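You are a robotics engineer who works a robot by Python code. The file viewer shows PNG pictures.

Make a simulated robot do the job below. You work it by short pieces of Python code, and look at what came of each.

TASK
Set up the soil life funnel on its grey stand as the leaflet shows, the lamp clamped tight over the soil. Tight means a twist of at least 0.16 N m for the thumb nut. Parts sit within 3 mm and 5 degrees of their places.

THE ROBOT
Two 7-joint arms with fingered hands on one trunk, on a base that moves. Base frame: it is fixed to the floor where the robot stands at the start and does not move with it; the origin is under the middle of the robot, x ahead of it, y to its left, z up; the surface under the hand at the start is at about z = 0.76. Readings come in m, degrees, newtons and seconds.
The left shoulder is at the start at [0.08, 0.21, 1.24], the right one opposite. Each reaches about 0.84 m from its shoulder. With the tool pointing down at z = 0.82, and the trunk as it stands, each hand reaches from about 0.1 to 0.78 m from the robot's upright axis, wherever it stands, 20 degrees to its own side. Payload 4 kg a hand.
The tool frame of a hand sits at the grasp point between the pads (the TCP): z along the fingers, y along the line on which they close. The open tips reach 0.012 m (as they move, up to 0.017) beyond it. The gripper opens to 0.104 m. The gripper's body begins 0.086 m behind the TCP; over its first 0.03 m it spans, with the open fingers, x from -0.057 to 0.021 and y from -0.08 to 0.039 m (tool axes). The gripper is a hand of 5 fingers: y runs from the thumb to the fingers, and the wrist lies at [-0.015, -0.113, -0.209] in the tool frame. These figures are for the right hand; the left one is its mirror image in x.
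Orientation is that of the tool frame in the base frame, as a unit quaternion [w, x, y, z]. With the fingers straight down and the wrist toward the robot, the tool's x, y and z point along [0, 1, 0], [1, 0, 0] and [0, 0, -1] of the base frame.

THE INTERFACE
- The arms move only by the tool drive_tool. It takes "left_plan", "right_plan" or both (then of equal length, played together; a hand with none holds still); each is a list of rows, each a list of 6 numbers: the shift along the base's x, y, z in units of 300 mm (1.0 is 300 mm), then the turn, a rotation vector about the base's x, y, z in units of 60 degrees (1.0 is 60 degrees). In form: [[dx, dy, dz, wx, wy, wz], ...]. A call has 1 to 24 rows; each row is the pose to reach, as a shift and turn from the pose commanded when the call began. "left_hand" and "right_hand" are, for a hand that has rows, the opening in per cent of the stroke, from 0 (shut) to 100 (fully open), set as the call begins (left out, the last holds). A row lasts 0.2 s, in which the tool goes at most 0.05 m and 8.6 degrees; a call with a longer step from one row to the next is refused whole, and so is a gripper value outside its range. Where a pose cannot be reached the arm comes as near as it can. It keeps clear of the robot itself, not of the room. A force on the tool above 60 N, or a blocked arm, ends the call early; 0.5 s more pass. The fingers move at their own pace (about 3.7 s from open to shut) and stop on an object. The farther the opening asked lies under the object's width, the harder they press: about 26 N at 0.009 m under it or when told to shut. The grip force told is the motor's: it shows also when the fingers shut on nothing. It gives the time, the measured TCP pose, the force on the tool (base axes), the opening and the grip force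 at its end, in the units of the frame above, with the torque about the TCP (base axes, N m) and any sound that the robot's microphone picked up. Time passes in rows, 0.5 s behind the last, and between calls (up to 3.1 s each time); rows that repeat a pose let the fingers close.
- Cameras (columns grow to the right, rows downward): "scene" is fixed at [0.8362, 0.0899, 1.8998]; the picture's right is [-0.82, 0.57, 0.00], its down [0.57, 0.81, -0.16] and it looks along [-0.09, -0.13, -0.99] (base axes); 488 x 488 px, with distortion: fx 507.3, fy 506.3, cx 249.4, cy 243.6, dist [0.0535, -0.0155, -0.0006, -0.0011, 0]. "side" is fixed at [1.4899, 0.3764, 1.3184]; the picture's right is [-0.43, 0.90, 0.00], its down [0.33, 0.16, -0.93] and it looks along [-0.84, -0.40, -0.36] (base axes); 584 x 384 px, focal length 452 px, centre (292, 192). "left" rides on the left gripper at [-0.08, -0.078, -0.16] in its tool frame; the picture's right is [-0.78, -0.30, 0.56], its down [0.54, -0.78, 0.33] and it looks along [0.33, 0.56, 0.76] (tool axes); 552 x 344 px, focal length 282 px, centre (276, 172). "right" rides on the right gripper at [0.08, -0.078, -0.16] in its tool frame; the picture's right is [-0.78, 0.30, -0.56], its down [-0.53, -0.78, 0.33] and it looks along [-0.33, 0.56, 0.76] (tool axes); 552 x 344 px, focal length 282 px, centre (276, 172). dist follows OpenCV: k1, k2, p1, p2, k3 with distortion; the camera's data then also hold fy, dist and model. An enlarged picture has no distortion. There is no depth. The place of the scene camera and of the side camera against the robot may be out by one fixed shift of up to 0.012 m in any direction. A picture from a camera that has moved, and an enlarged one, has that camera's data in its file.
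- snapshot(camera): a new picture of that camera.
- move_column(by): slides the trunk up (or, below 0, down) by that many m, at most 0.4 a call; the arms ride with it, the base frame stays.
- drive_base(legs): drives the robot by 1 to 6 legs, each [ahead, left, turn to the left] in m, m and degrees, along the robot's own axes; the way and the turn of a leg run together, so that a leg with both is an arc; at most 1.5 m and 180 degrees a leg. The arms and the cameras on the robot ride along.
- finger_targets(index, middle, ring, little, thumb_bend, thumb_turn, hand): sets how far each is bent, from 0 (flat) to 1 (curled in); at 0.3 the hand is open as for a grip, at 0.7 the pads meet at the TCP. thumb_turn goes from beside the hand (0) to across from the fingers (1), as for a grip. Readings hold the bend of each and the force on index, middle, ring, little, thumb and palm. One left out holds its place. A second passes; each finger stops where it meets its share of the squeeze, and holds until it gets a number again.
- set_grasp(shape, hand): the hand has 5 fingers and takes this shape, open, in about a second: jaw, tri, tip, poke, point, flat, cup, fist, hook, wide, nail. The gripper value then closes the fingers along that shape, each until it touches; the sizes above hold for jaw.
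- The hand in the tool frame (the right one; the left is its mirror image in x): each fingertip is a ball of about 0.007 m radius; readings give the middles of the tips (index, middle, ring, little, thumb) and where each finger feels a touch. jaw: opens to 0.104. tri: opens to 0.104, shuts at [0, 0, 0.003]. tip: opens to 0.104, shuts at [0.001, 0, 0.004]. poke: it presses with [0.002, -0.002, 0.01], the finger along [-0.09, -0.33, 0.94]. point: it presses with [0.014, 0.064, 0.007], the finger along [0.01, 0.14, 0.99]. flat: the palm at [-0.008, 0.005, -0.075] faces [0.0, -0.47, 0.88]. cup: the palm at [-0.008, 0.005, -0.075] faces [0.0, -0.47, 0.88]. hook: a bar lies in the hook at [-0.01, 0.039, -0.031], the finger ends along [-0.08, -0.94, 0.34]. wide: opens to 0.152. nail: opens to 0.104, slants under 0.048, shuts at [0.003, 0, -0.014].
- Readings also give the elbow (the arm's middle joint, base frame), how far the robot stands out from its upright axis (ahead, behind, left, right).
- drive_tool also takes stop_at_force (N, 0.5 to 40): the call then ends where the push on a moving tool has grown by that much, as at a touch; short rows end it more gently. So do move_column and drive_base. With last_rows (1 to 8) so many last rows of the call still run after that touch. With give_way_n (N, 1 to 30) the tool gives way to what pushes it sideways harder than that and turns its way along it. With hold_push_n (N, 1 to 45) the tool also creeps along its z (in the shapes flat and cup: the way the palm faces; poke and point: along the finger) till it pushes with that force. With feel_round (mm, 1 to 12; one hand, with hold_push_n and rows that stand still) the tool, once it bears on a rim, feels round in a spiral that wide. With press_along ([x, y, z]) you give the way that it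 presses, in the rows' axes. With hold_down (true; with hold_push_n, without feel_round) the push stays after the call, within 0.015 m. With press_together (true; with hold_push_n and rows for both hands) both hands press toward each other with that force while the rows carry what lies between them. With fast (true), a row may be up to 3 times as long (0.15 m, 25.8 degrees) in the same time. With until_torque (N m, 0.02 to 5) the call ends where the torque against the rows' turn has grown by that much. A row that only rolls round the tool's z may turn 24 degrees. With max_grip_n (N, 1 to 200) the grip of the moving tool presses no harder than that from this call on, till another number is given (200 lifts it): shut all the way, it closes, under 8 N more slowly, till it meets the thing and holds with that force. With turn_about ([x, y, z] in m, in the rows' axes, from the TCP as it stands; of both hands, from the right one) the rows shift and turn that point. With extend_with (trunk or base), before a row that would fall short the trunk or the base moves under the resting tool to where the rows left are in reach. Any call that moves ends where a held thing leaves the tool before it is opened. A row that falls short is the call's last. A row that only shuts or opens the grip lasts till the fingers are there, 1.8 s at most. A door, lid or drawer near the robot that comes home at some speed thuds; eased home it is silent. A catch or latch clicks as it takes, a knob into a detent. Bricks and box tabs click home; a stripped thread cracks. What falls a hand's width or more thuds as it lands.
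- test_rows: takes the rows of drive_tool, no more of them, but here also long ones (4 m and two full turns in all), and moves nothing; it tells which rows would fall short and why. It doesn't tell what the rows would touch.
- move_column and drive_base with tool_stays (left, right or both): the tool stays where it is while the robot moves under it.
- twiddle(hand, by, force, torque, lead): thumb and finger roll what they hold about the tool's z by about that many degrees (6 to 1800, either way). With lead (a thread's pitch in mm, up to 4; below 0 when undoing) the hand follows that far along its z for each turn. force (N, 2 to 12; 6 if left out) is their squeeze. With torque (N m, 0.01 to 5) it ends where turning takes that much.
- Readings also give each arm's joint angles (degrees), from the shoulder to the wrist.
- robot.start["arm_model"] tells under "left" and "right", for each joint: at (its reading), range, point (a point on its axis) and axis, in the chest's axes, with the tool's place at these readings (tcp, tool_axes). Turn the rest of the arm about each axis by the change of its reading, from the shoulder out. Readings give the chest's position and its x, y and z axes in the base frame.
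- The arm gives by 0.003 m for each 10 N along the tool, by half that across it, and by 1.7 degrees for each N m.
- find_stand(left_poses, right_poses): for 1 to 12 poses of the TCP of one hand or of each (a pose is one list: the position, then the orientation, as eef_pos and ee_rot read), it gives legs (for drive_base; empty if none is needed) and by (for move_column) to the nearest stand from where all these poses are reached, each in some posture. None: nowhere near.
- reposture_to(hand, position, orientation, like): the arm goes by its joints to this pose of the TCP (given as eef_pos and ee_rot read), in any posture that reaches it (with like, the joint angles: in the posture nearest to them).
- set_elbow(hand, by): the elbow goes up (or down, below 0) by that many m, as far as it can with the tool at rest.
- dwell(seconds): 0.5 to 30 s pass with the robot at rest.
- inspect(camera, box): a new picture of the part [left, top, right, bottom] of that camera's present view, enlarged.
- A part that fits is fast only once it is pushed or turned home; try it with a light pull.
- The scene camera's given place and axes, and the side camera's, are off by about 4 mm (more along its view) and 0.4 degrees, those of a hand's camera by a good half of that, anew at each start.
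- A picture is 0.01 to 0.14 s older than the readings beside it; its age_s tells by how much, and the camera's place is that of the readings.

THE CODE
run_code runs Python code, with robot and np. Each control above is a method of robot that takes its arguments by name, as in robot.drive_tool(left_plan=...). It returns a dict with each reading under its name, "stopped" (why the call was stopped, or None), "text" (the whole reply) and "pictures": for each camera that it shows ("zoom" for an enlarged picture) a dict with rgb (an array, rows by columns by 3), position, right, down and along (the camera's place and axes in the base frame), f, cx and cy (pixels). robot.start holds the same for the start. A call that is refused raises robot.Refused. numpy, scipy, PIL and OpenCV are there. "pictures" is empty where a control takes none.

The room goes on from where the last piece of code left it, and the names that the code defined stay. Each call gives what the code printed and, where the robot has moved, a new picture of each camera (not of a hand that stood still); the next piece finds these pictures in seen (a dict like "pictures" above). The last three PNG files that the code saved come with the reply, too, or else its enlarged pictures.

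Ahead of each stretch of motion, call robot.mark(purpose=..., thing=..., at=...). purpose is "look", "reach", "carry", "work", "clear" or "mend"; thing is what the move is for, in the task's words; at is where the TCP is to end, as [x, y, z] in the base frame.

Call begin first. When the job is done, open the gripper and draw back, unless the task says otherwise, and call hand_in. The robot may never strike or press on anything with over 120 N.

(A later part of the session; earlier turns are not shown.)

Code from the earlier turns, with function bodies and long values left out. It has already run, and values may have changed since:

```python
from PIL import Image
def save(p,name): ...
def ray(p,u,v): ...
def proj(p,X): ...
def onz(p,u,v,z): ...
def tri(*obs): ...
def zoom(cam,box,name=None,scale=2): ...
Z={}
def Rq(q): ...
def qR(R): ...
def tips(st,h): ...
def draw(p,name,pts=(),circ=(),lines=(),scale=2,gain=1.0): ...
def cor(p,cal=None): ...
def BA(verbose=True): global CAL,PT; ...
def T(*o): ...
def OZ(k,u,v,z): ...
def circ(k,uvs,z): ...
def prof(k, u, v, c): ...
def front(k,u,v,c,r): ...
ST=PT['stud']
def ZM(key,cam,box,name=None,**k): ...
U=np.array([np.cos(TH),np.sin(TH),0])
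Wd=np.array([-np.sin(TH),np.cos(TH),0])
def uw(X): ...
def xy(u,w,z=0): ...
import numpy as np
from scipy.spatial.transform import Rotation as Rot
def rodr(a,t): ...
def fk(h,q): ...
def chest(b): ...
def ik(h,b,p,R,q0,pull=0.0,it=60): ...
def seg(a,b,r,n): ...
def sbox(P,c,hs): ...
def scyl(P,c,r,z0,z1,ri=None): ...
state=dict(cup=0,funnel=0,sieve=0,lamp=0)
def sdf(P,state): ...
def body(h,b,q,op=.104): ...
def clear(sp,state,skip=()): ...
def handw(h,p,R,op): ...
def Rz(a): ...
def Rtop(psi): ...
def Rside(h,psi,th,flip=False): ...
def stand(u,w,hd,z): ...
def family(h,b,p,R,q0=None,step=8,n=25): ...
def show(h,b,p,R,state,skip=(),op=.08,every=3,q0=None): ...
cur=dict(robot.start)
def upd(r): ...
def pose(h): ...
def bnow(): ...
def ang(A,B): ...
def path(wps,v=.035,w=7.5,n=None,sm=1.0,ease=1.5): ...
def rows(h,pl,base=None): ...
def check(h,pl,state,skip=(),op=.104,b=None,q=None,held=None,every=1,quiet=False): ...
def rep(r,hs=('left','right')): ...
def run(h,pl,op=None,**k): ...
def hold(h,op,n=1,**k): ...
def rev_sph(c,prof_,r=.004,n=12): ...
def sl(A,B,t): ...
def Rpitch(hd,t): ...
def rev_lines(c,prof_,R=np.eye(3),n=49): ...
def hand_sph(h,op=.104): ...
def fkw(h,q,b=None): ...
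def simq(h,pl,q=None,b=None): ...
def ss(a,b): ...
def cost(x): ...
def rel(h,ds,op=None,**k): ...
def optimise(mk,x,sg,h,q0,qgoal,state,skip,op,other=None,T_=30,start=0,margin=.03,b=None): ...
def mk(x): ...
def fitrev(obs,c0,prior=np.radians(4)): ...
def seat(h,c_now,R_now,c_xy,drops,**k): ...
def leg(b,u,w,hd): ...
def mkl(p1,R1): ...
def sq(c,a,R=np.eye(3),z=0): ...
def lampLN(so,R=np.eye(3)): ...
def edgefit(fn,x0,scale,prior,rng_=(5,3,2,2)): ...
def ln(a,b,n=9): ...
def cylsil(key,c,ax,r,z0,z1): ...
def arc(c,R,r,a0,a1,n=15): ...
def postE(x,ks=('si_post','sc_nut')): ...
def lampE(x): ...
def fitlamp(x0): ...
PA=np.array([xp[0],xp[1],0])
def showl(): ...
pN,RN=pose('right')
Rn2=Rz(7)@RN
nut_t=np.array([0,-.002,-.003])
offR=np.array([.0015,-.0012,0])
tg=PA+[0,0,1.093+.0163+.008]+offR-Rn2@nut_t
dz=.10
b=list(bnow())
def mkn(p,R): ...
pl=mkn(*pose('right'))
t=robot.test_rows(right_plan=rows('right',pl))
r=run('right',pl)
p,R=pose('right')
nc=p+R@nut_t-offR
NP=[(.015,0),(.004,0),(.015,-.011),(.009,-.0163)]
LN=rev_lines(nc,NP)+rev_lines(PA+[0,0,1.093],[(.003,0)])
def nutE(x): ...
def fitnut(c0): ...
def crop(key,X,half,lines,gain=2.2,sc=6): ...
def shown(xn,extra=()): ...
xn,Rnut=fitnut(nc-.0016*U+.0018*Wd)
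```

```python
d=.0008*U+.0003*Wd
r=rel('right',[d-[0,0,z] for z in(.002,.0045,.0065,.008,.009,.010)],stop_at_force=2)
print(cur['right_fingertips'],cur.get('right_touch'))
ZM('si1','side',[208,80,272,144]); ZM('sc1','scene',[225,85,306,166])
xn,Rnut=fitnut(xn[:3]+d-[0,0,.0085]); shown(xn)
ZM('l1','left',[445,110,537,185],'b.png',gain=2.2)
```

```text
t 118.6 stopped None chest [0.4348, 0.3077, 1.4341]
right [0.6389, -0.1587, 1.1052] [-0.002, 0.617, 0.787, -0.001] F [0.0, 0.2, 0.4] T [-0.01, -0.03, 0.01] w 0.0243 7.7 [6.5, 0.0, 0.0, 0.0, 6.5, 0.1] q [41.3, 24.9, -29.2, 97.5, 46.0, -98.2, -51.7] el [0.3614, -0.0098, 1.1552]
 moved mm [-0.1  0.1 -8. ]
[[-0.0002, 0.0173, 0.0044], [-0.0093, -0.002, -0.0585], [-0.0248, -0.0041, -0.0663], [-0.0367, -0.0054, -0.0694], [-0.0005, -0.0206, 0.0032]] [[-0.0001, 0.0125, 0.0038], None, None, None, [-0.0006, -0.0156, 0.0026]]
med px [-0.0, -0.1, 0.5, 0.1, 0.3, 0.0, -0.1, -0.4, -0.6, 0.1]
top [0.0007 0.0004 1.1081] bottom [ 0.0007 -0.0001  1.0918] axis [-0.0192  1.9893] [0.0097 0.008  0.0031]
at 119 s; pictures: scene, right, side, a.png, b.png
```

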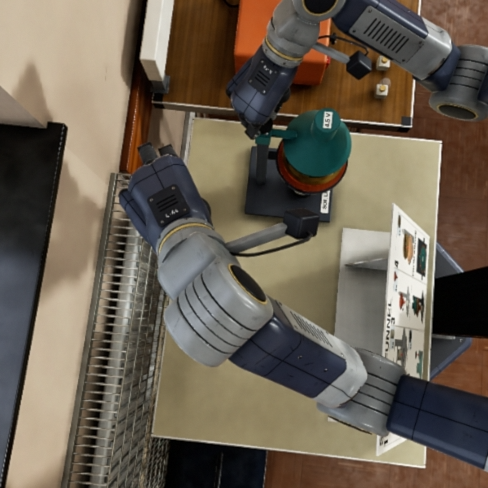

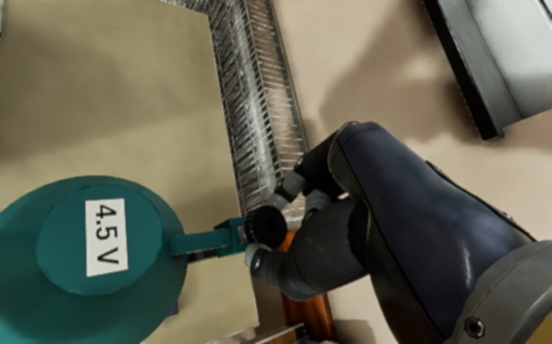

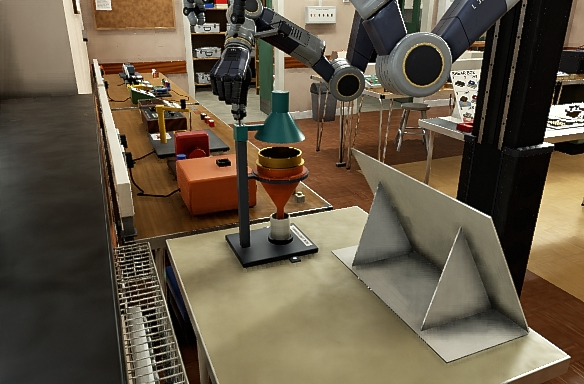

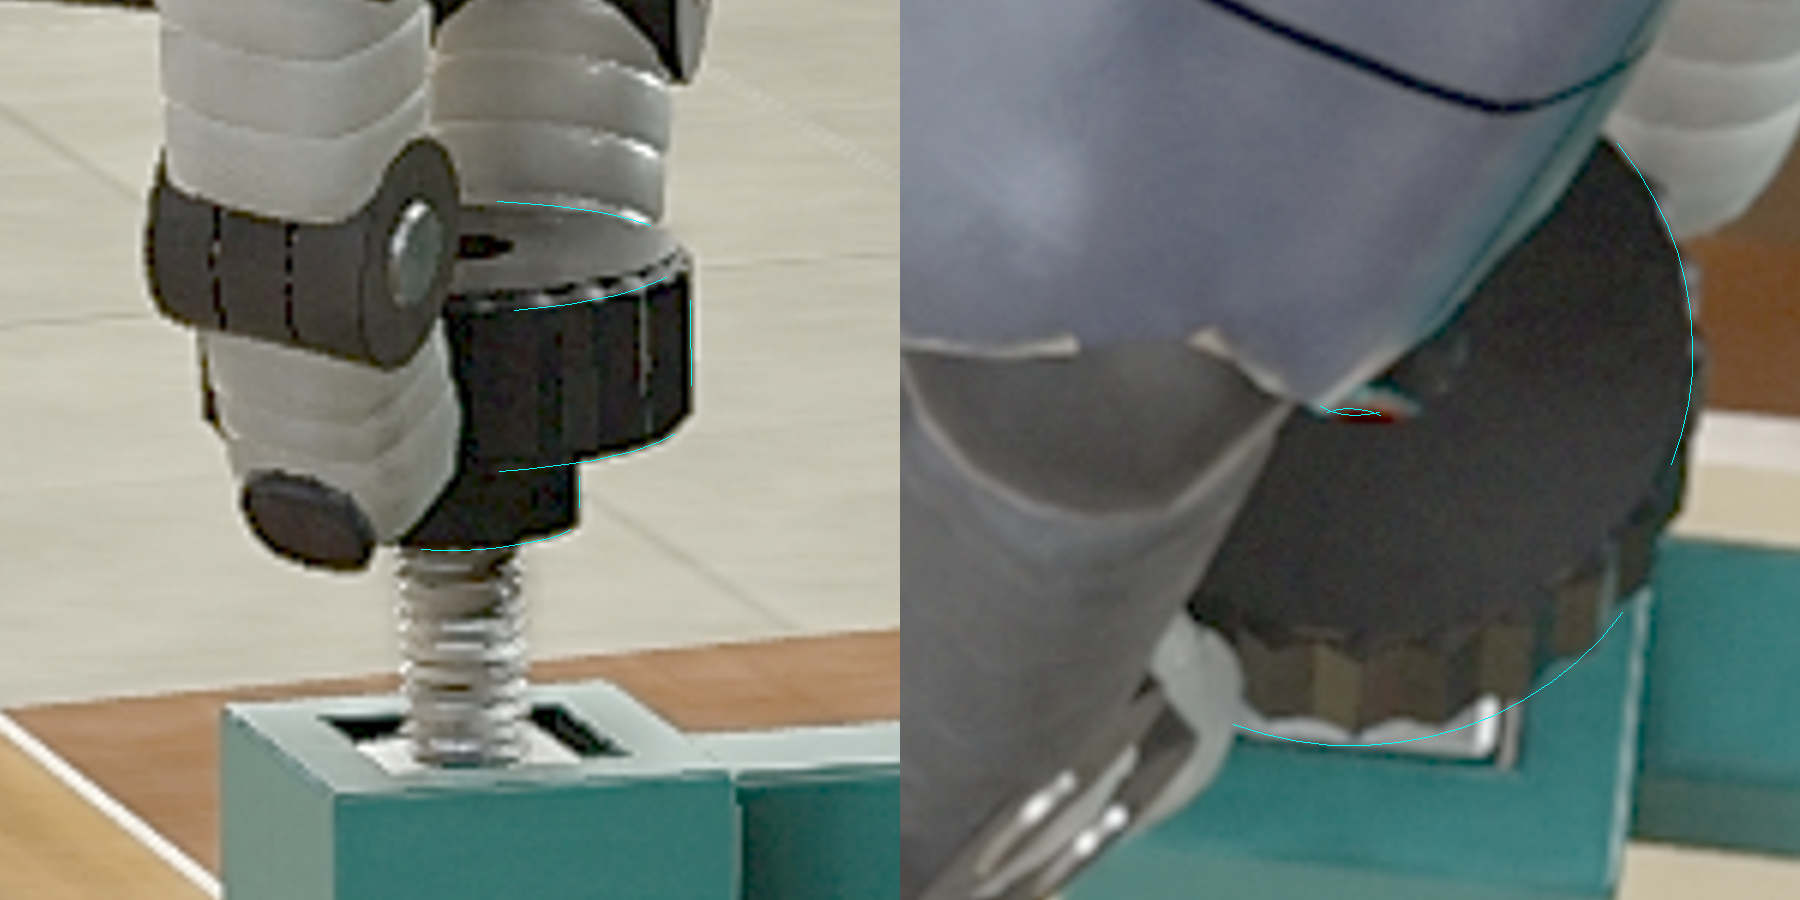

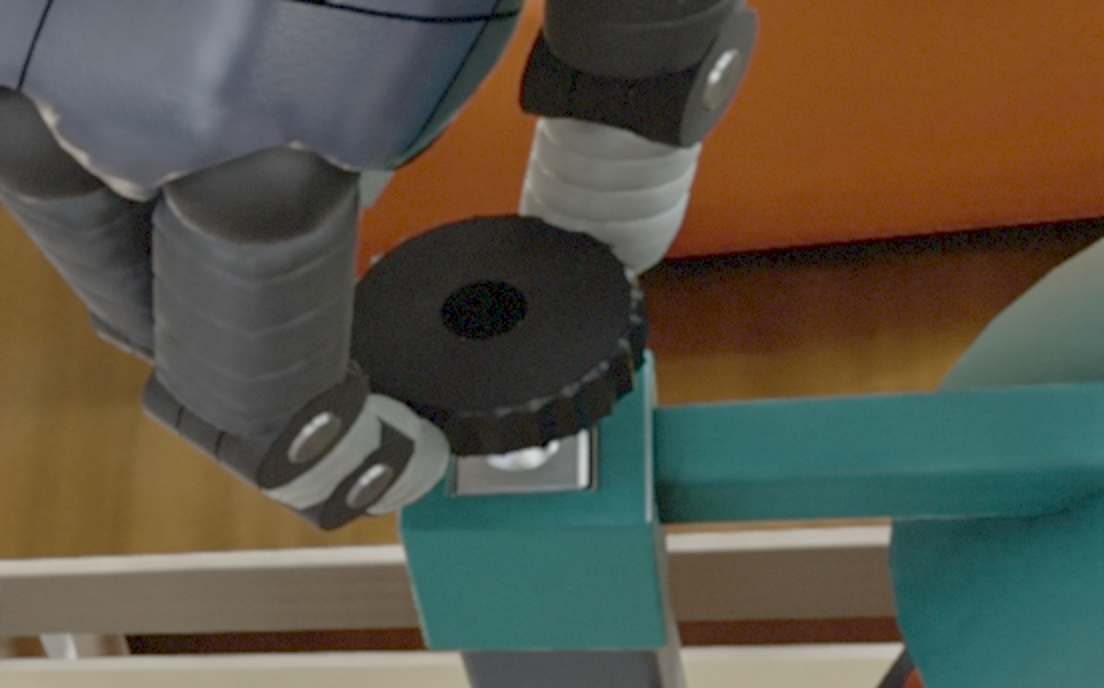

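```python
robot.mark(purpose='work',thing='thumb nut',at=[float(x) for x in pose('right')[0]-[0,0,.0145]])
d=-.0005*U
r=rel('right',[d]*4,hold_push_n=2.5); print([l for l in r['text'].split('\n') if 'mean' in l or ':' not in l or 'sound' in l or 'allow' in l])
print(cur['right_fingertips'],cur.get('right_touch'))
ZM('si1','side',[208,80,272,144]); ZM('sc1','scene',[225,85,306,166])
xn,Rnut=fitnut(np.r_[PA[:2],pose('right')[0][2]+.003]); shown(xn)
```

```text
t 119.8 stopped None chest [0.4347, 0.3077, 1.4341]
right [0.6398, -0.1578, 1.1022] [-0.002, 0.616, 0.788, -0.001] F [-0.3, 0.8, -0.6] T [0.01, -0.05, 0.01] w 0.0251 7.8 [6.7, 0.1, 0.0, 0.0, 6.7, 0.1] q [41.3, 24.4, -29.3, 97.3, 45.7, -97.7, -52.2] el [0.3617, -0.0078, 1.1534]
 moved mm [ 0.9  0.9 -3. ]
['left_mean force: [0.01, -0.06, 0.02]', 'right_mean force: [0.19, -0.1, 0.01]', "right joints allow a turn about the tool's z of: [120.0, -150.0]"]
[[-0.0002, 0.0173, 0.0044], [-0.0093, -0.002, -0.0585], [-0.0248, -0.0041, -0.0663], [-0.0367, -0.0054, -0.0694], [0.0003, -0.0213, 0.001]] [[0.0003, 0.0131, 0.0037], None, None, None, [0.0, -0.0151, 0.0023]]
med px [0.1, -0.1, -0.2, 0.0, 0.1, 0.0, -1.5, -0.5, 0.1, 0.3]
top [0.0002 0.0003 1.1041] bottom [-0.0002 -0.0003  1.0879] axis [1.0994 2.2116] [0.0096 0.0078 0.0038]
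at 120 s; pictures: scene, right, side, a.png
```

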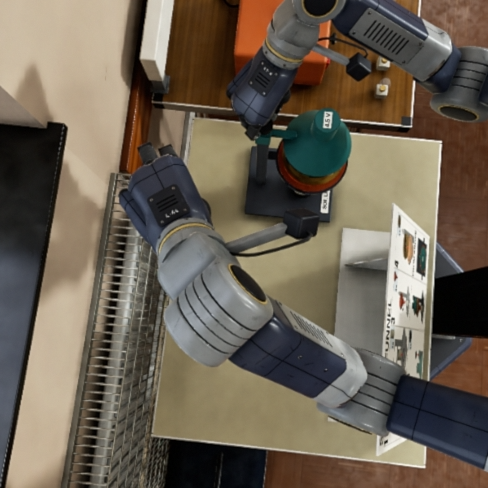

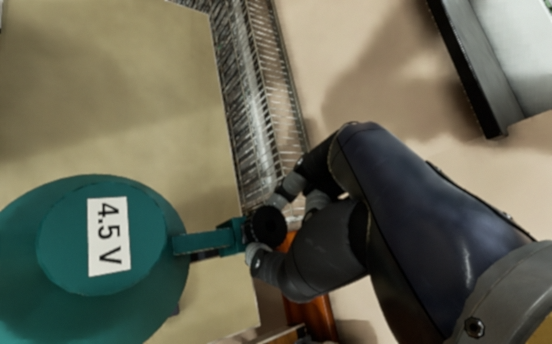

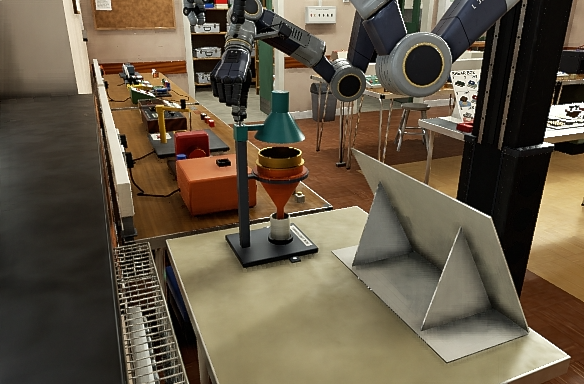

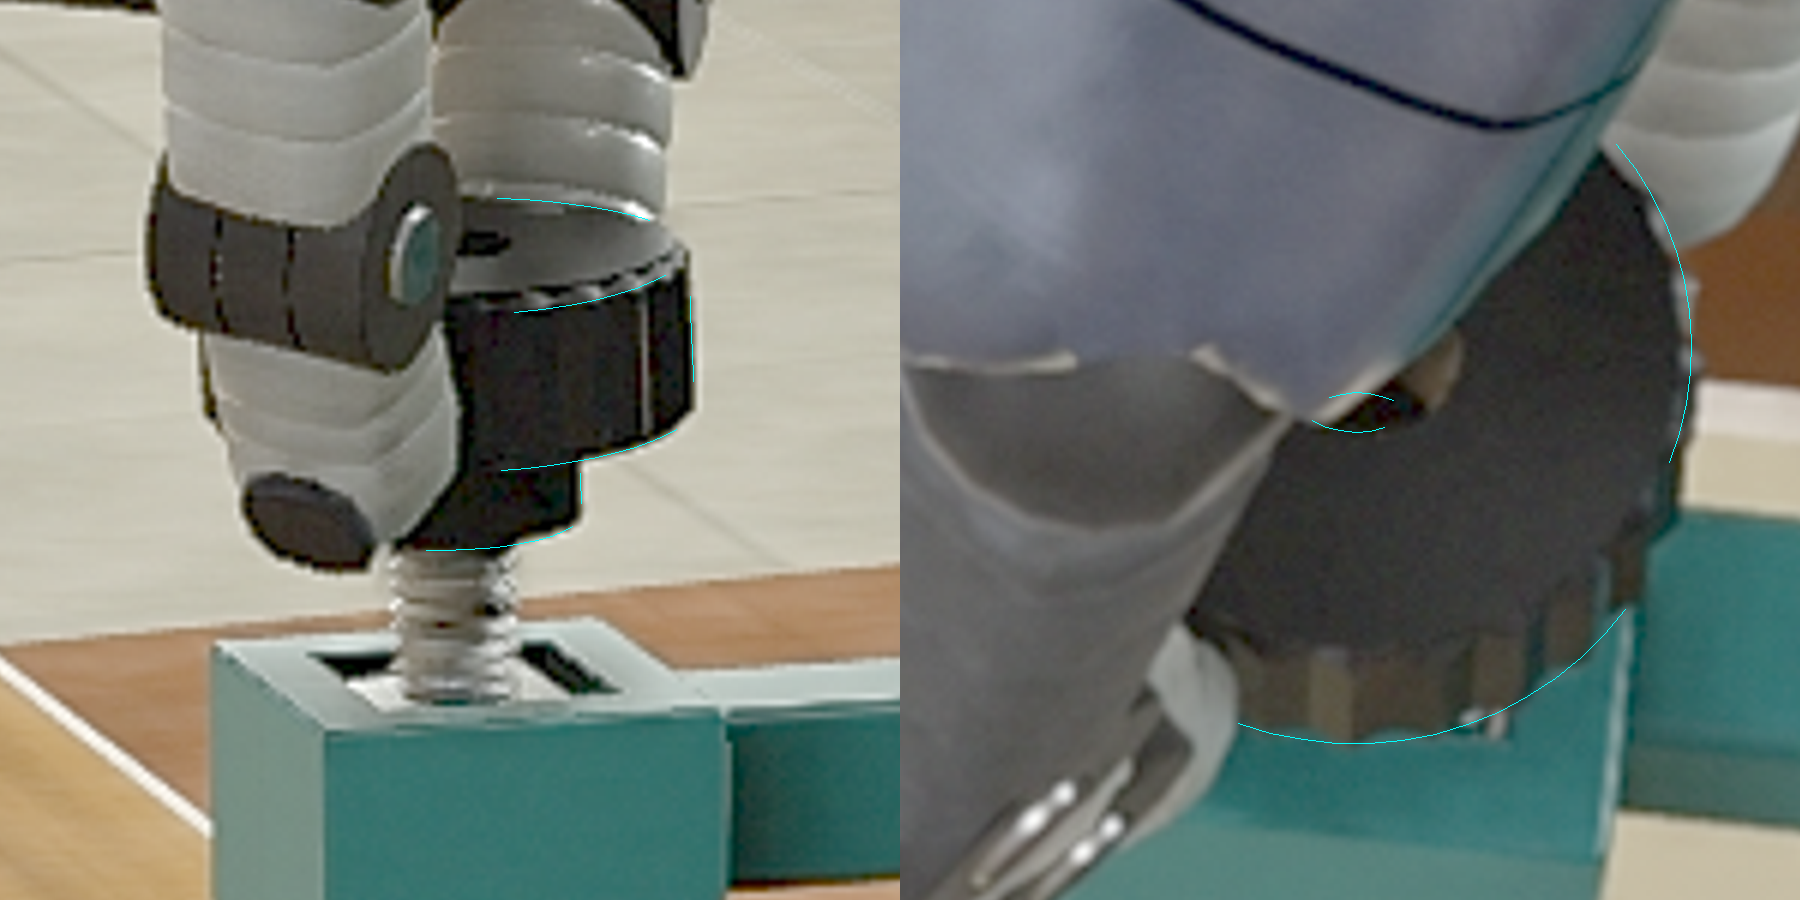

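```python
def notes(r): print([l for l in r['text'].split('\n') if 'right_mean' in l or ':' not in l or not l.startswith(('left','right','chest','trunk','robot','stands','time'))])
r=rel('right',[[0,0,0]]*5,hold_push_n=2.5); notes(r)
print(cur['right_fingertips'],cur.get('right_touch'))
ZM('si1','side',[208,80,272,144]); ZM('sc1','scene',[225,85,306,166])
xn,Rnut=fitnut(np.r_[PA[:2],pose('right')[0][2]+.0025]); shown(xn)
```

```text
t 120.9 stopped None chest [0.4348, 0.3075, 1.4341]
right [0.6395, -0.1576, 1.0968] [-0.001, 0.617, 0.787, -0.001] F [0.2, -0.2, -0.6] T [-0.02, -0.05, 0.01] w 0.0255 7.9 [6.6, 0.0, 0.0, 0.0, 6.8, 0.1] q [41.5, 23.8, -29.4, 97.0, 45.4, -97.1, -52.9] el [0.3629, -0.0043, 1.1545]
 moved mm [-0.3  0.2 -5.4]
['right_mean force: [0.05, -0.08, 0.09]']
[[-0.0002, 0.0173, 0.0044], [-0.0093, -0.002, -0.0585], [-0.0248, -0.0041, -0.0663], [-0.0367, -0.0054, -0.0694], [0.0003, -0.0213, 0.001]] [[-0.0001, 0.013, 0.004], None, None, None, [-0.001, -0.0144, 0.0022]]
med px [0.1, -0.0, 0.0, 0.0, 0.2, 0.0, -0.2, -1.7, 0.1, -0.1]
top [0.0004 0.0007 1.0996] bottom [0.0005 0.0001 1.0833] axis [-0.2663  2.1726] [0.0096 0.0081 0.0035]
at 121 s; pictures: scene, right, side, a.png
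```

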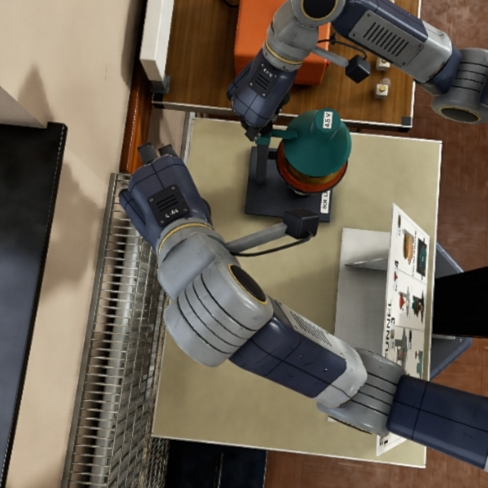

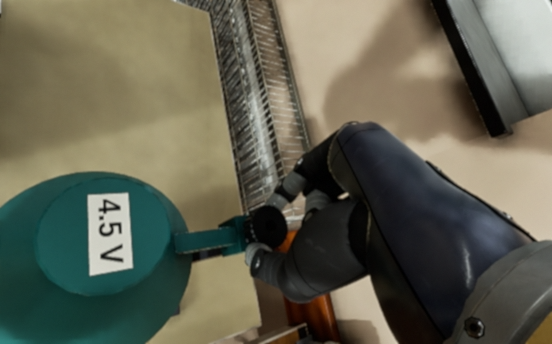

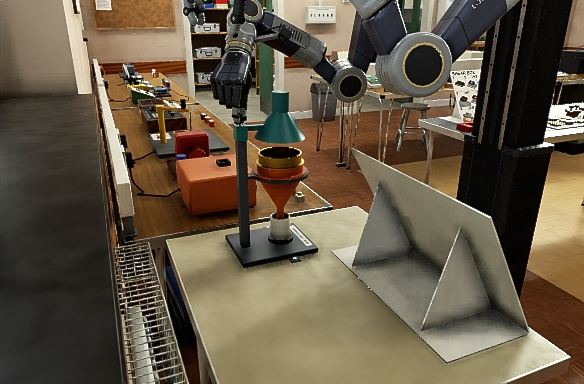

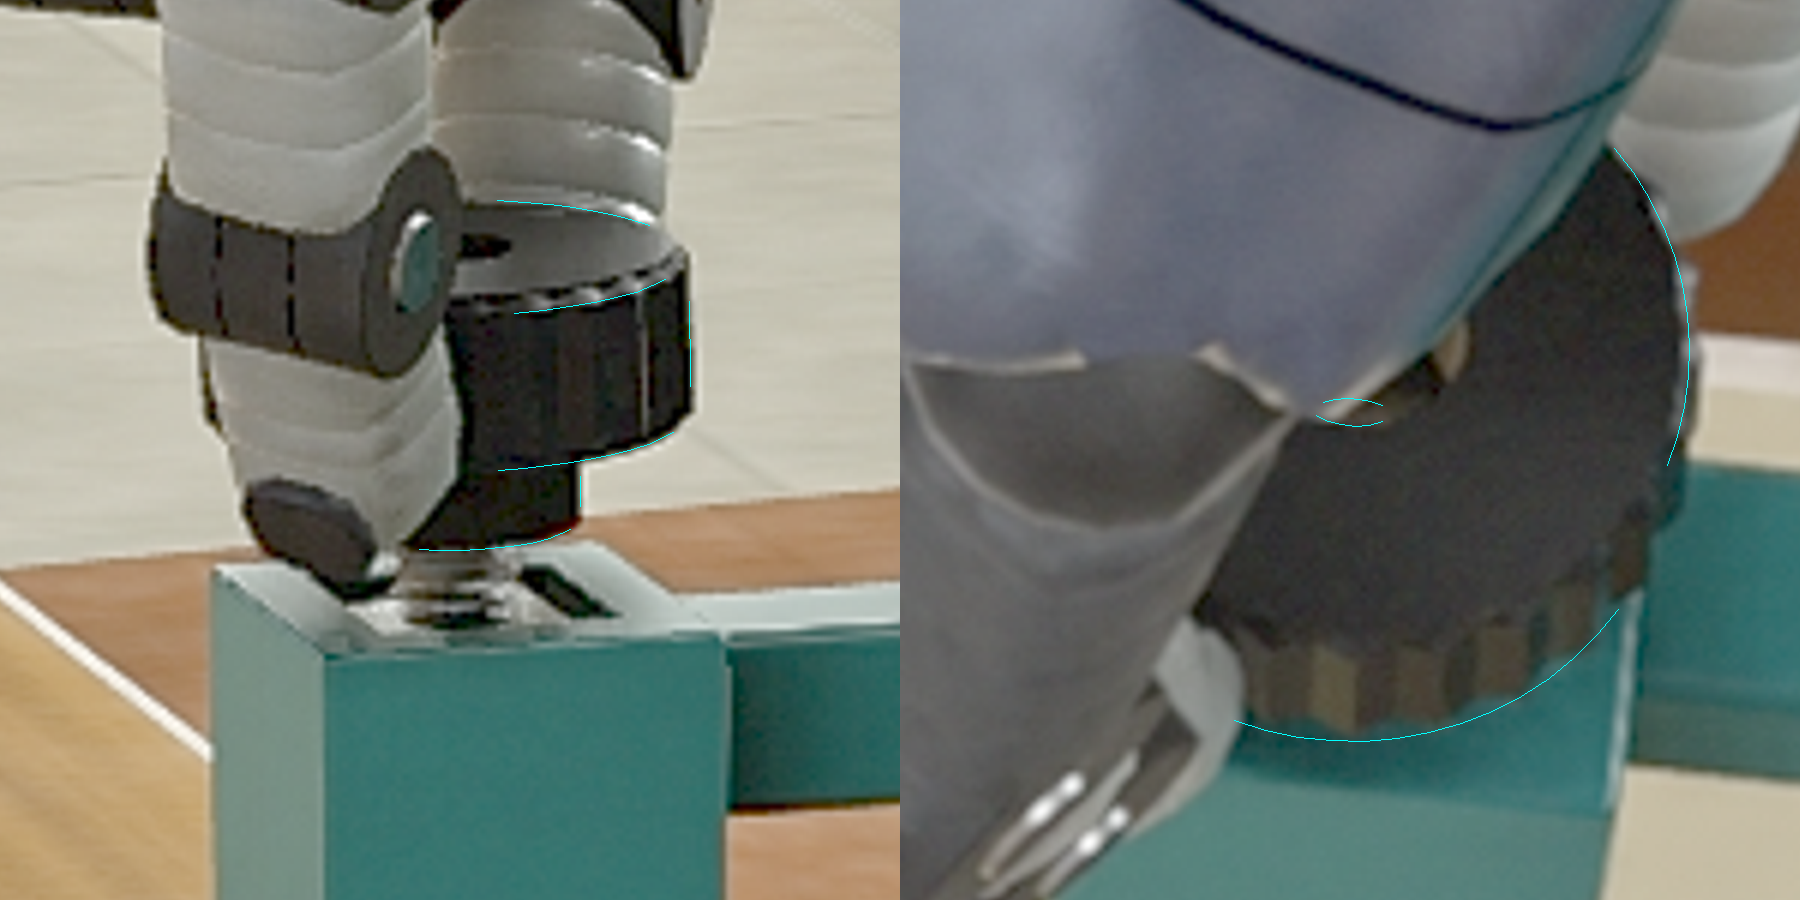

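```python
r=rel('right',[[0,0,0]]*8,hold_push_n=2.5); notes(r)
print(cur['right_fingertips'],cur.get('right_touch'))
ZM('si1','side',[208,80,272,144]); ZM('sc1','scene',[225,85,306,166])
xn,Rnut=fitnut(np.r_[PA[:2],pose('right')[0][2]+.0028]); shown(xn)
```

```text
t 122.7 stopped None chest [0.4346, 0.3079, 1.4341]
right [0.6399, -0.1573, 1.0968] [-0.001, 0.617, 0.787, -0.001] F [-0.3, -0.7, 2.3] T [0.02, -0.02, -0.02] w 0.0258 7.7 [6.8, 0.0, 0.1, 0.0, 7.1, 0.0] q [41.4, 23.8, -29.4, 96.8, 45.4, -97.0, -53.0] el [0.3629, -0.0043, 1.1545]
 moved mm [0.4 0.3 0. ]
['right_mean force: [0.01, -0.31, 2.35]']
[[-0.0002, 0.0173, 0.0044], [-0.0093, -0.002, -0.0585], [-0.0248, -0.0041, -0.0663], [-0.0367, -0.0054, -0.0694], [0.0003, -0.0213, 0.001]] [[0.0, 0.0129, 0.0041], None, None, None, [-0.0006, -0.0143, 0.0018]]
med px [0.0, -0.1, -0.1, 0.0, 0.4, 0.0, -0.7, -1.2, -0.0, -0.7]
top [0.0004 0.0004 1.0994] bottom [ 0.0004 -0.0001  1.0831] axis [0.0943 1.9719] [0.0096 0.008  0.0037]
at 123 s; pictures: scene, side, a.png
```

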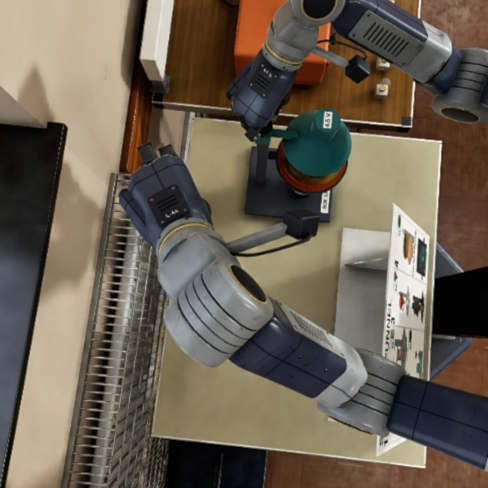

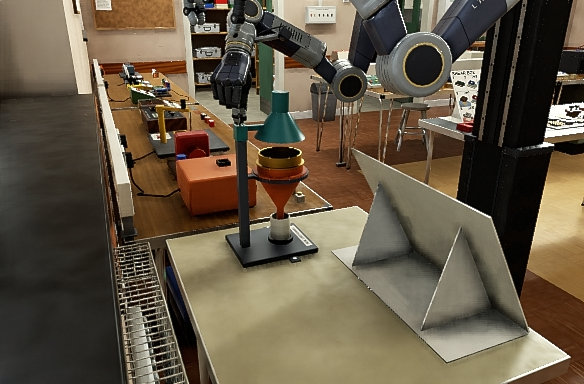

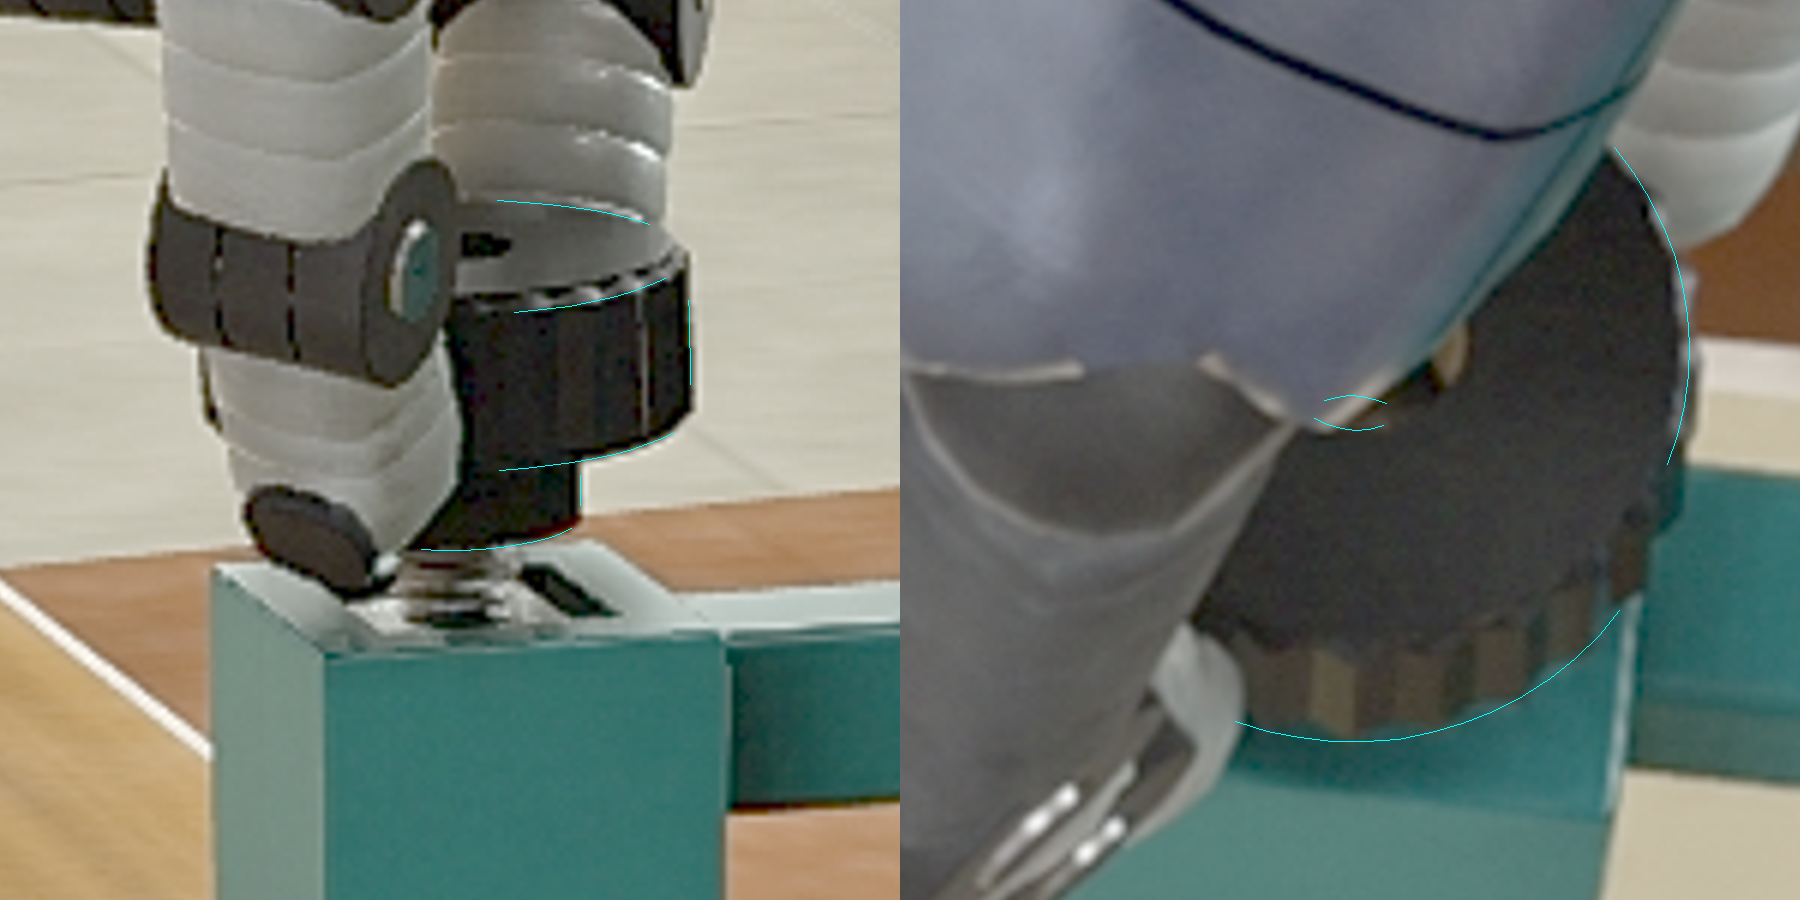

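```python
r=upd(robot.twiddle(hand='right',by=720,force=6,torque=0.12,lead=1.25)); rep(r,['right']); notes(r)
print(cur['right_fingertips'],cur.get('right_touch'))
ZM('si1','side',[208,80,272,144],'b.png',gain=1.8); ZM('sc1','scene',[225,85,306,166])
xn,Rnut=fitnut(np.r_[PA[:2],pose('right')[0][2]+.003]); shown(xn)
```

```text
t 160.7 stopped None chest [0.4347, 0.3078, 1.4341]
right [0.6396, -0.158, 1.0936] [-0.002, 0.617, 0.787, -0.001] F [0.1, -0.1, -0.6] T [0.02, 0.03, 0.0] w 0.0331 0.0 [0.0, 0.0, 0.0, 0.0, 0.0, 0.0] q [41.5, 23.3, -29.5, 96.7, 45.1, -96.7, -53.5] el [0.358, -0.0026, 1.1497]
['fingers rolled: 719.0', 'strokes: 19']
[[0.0052, 0.0207, 0.0041], [-0.0081, -0.0027, -0.0503], [-0.0254, -0.0051, -0.0594], [-0.0361, -0.0079, -0.0649], [-0.0067, -0.0245, 0.0033]] [[0.0, 0.0129, 0.0041], None, None, None, [-0.0006, -0.0143, 0.0018]]
med px [-0.2, 0.1, 0.0, 0.0, -0.0, -0.0, 1.2, -0.5, -0.6, 0.1]
top [0.0005 0.0015 1.0963] bottom [0.0006 0.001  1.08  ] axis [-0.4657  1.7993] [0.0097 0.0079 0.0033]
at 161 s; pictures: scene, right, side, b.png, a.png
```

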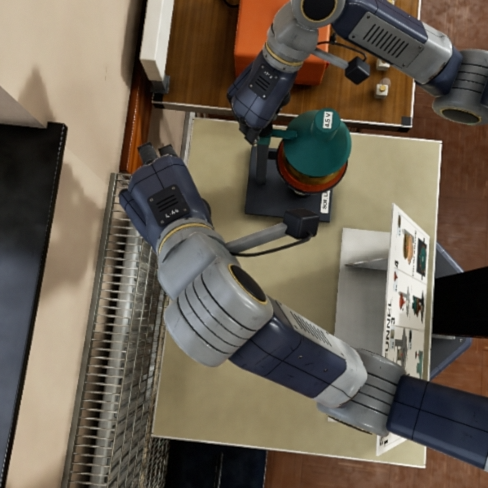

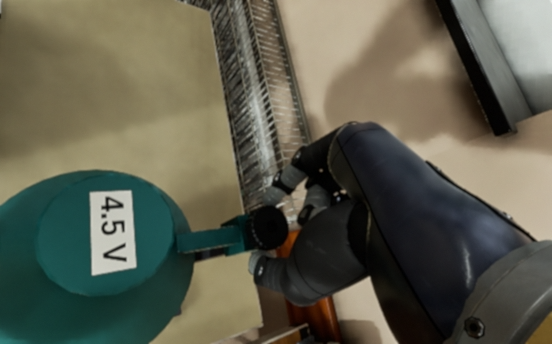

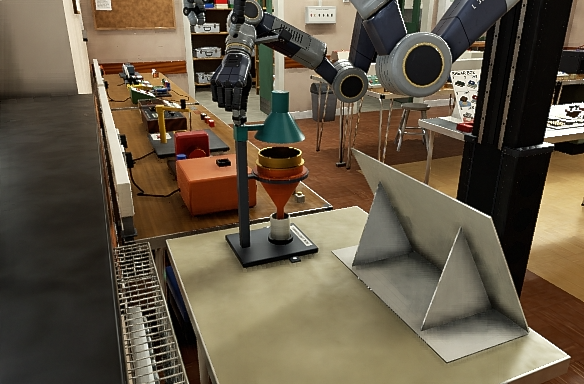

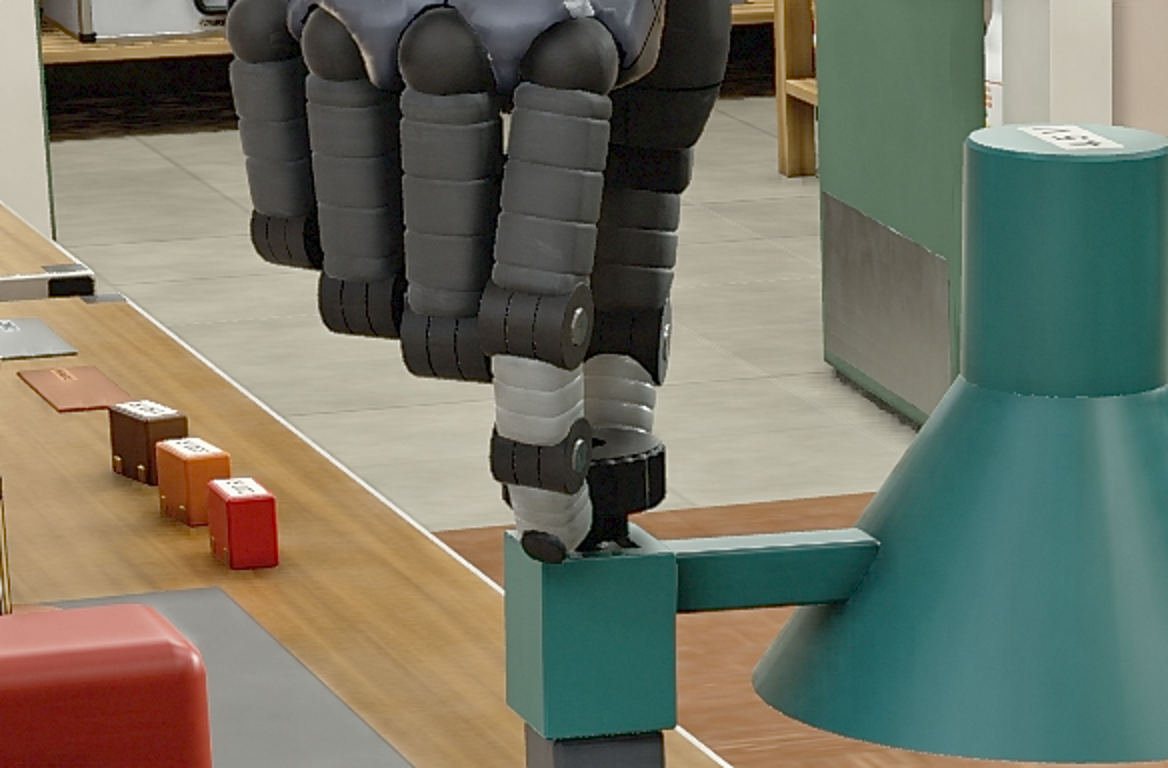

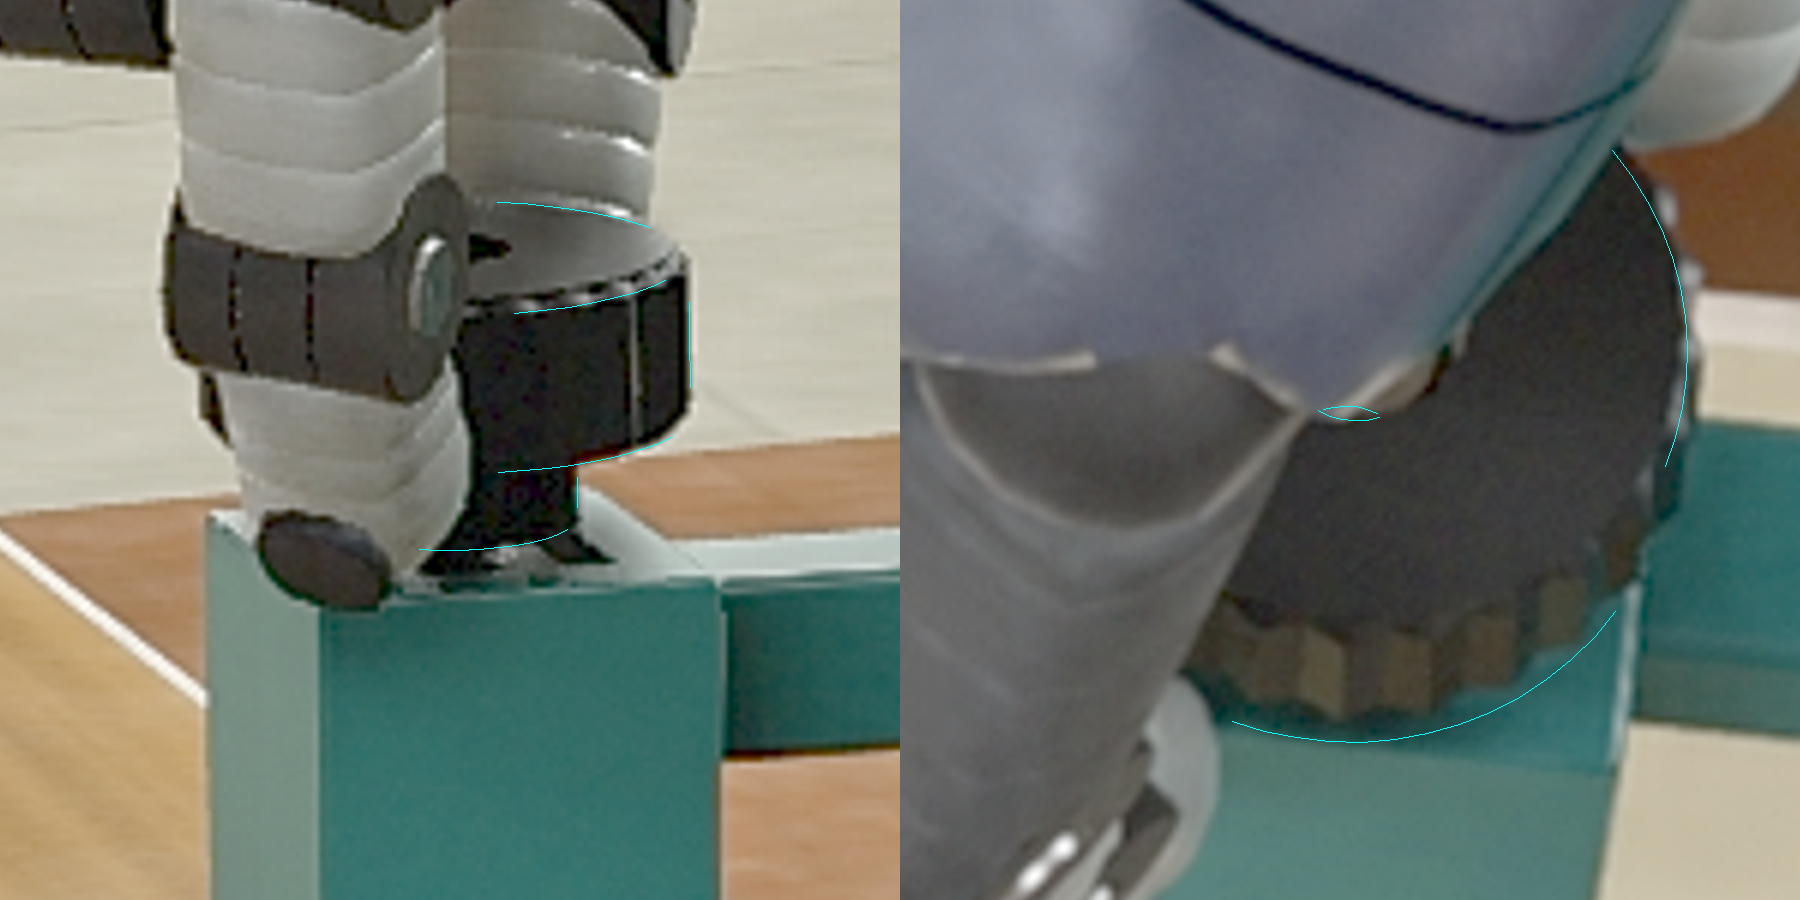

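```python
r=rel('right',[[0,0,.0018]],max_grip_n=200)
r=upd(robot.twiddle(hand='right',by=1130,force=8,torque=0.22,lead=1.25)); rep(r,['right']); notes(r)
print(cur['right_fingertips'])
ZM('si1','side',[208,80,272,144],'b.png',gain=1.8); ZM('sc1','scene',[225,85,306,166])
xn,Rnut=fitnut(np.r_[PA[:2],1.0935]); shown(xn)
ZM('l1','left',[445,110,537,185],'c.png',gain=2.2)
```

```text
t 161.4 stopped None chest [0.4347, 0.3077, 1.4341]
right [0.6387, -0.1571, 1.0959] [-0.002, 0.616, 0.788, -0.001] F [0.2, -0.2, -0.2] T [-0.01, -0.05, -0.05] w 0.0346 0.0 [0.0, 0.0, 0.0, 0.0, 0.0, 0.0] q [41.4, 23.5, -29.4, 96.8, 45.3, -96.9, -53.2] el [0.3581, -0.006, 1.1521]
 moved mm [-0.9  0.9  2.3]
t 199.9 stopped the twist at the wrist rose to the torque asked for chest [0.4343, 0.3084, 1.4354]
right [0.6409, -0.1578, 1.0917] [-0.002, 0.895, 0.446, 0.002] F [-0.3, -0.2, 0.2] T [0.0, 0.01, 0.02] w 0.031 0.0 [0.0, 0.0, 0.0, 0.0, 0.0, 0.0] q [33.8, 9.1, -29.6, 112.1, 8.8, -83.0, -4.8] el [0.3522, 0.0717, 1.1368]
['right_mean force: [0.09, 0.15, -0.23]', 'fingers rolled: 410.0', 'strokes: 12', 'stopped: the twist at the wrist rose to the torque asked for']
[[-0.0002, 0.0235, 0.0036], [-0.0094, -0.0042, -0.0494], [-0.0235, -0.0077, -0.0568], [-0.0369, -0.0082, -0.0638], [-0.0005, -0.0244, 0.0031]]
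med px [0.1, 0.7, 0.2, -0.1, 0.3, -0.0, -0.3, -1.8, 0.1, 0.1]
top [ 0.0002 -0.0003  1.0939] bottom [-0.0007  0.0006  1.0777] axis [ 3.1027 -3.2287] [0.0105 0.0069 0.0039]
at 200 s; pictures: scene, right, side, b.png, a.png, c.png
```

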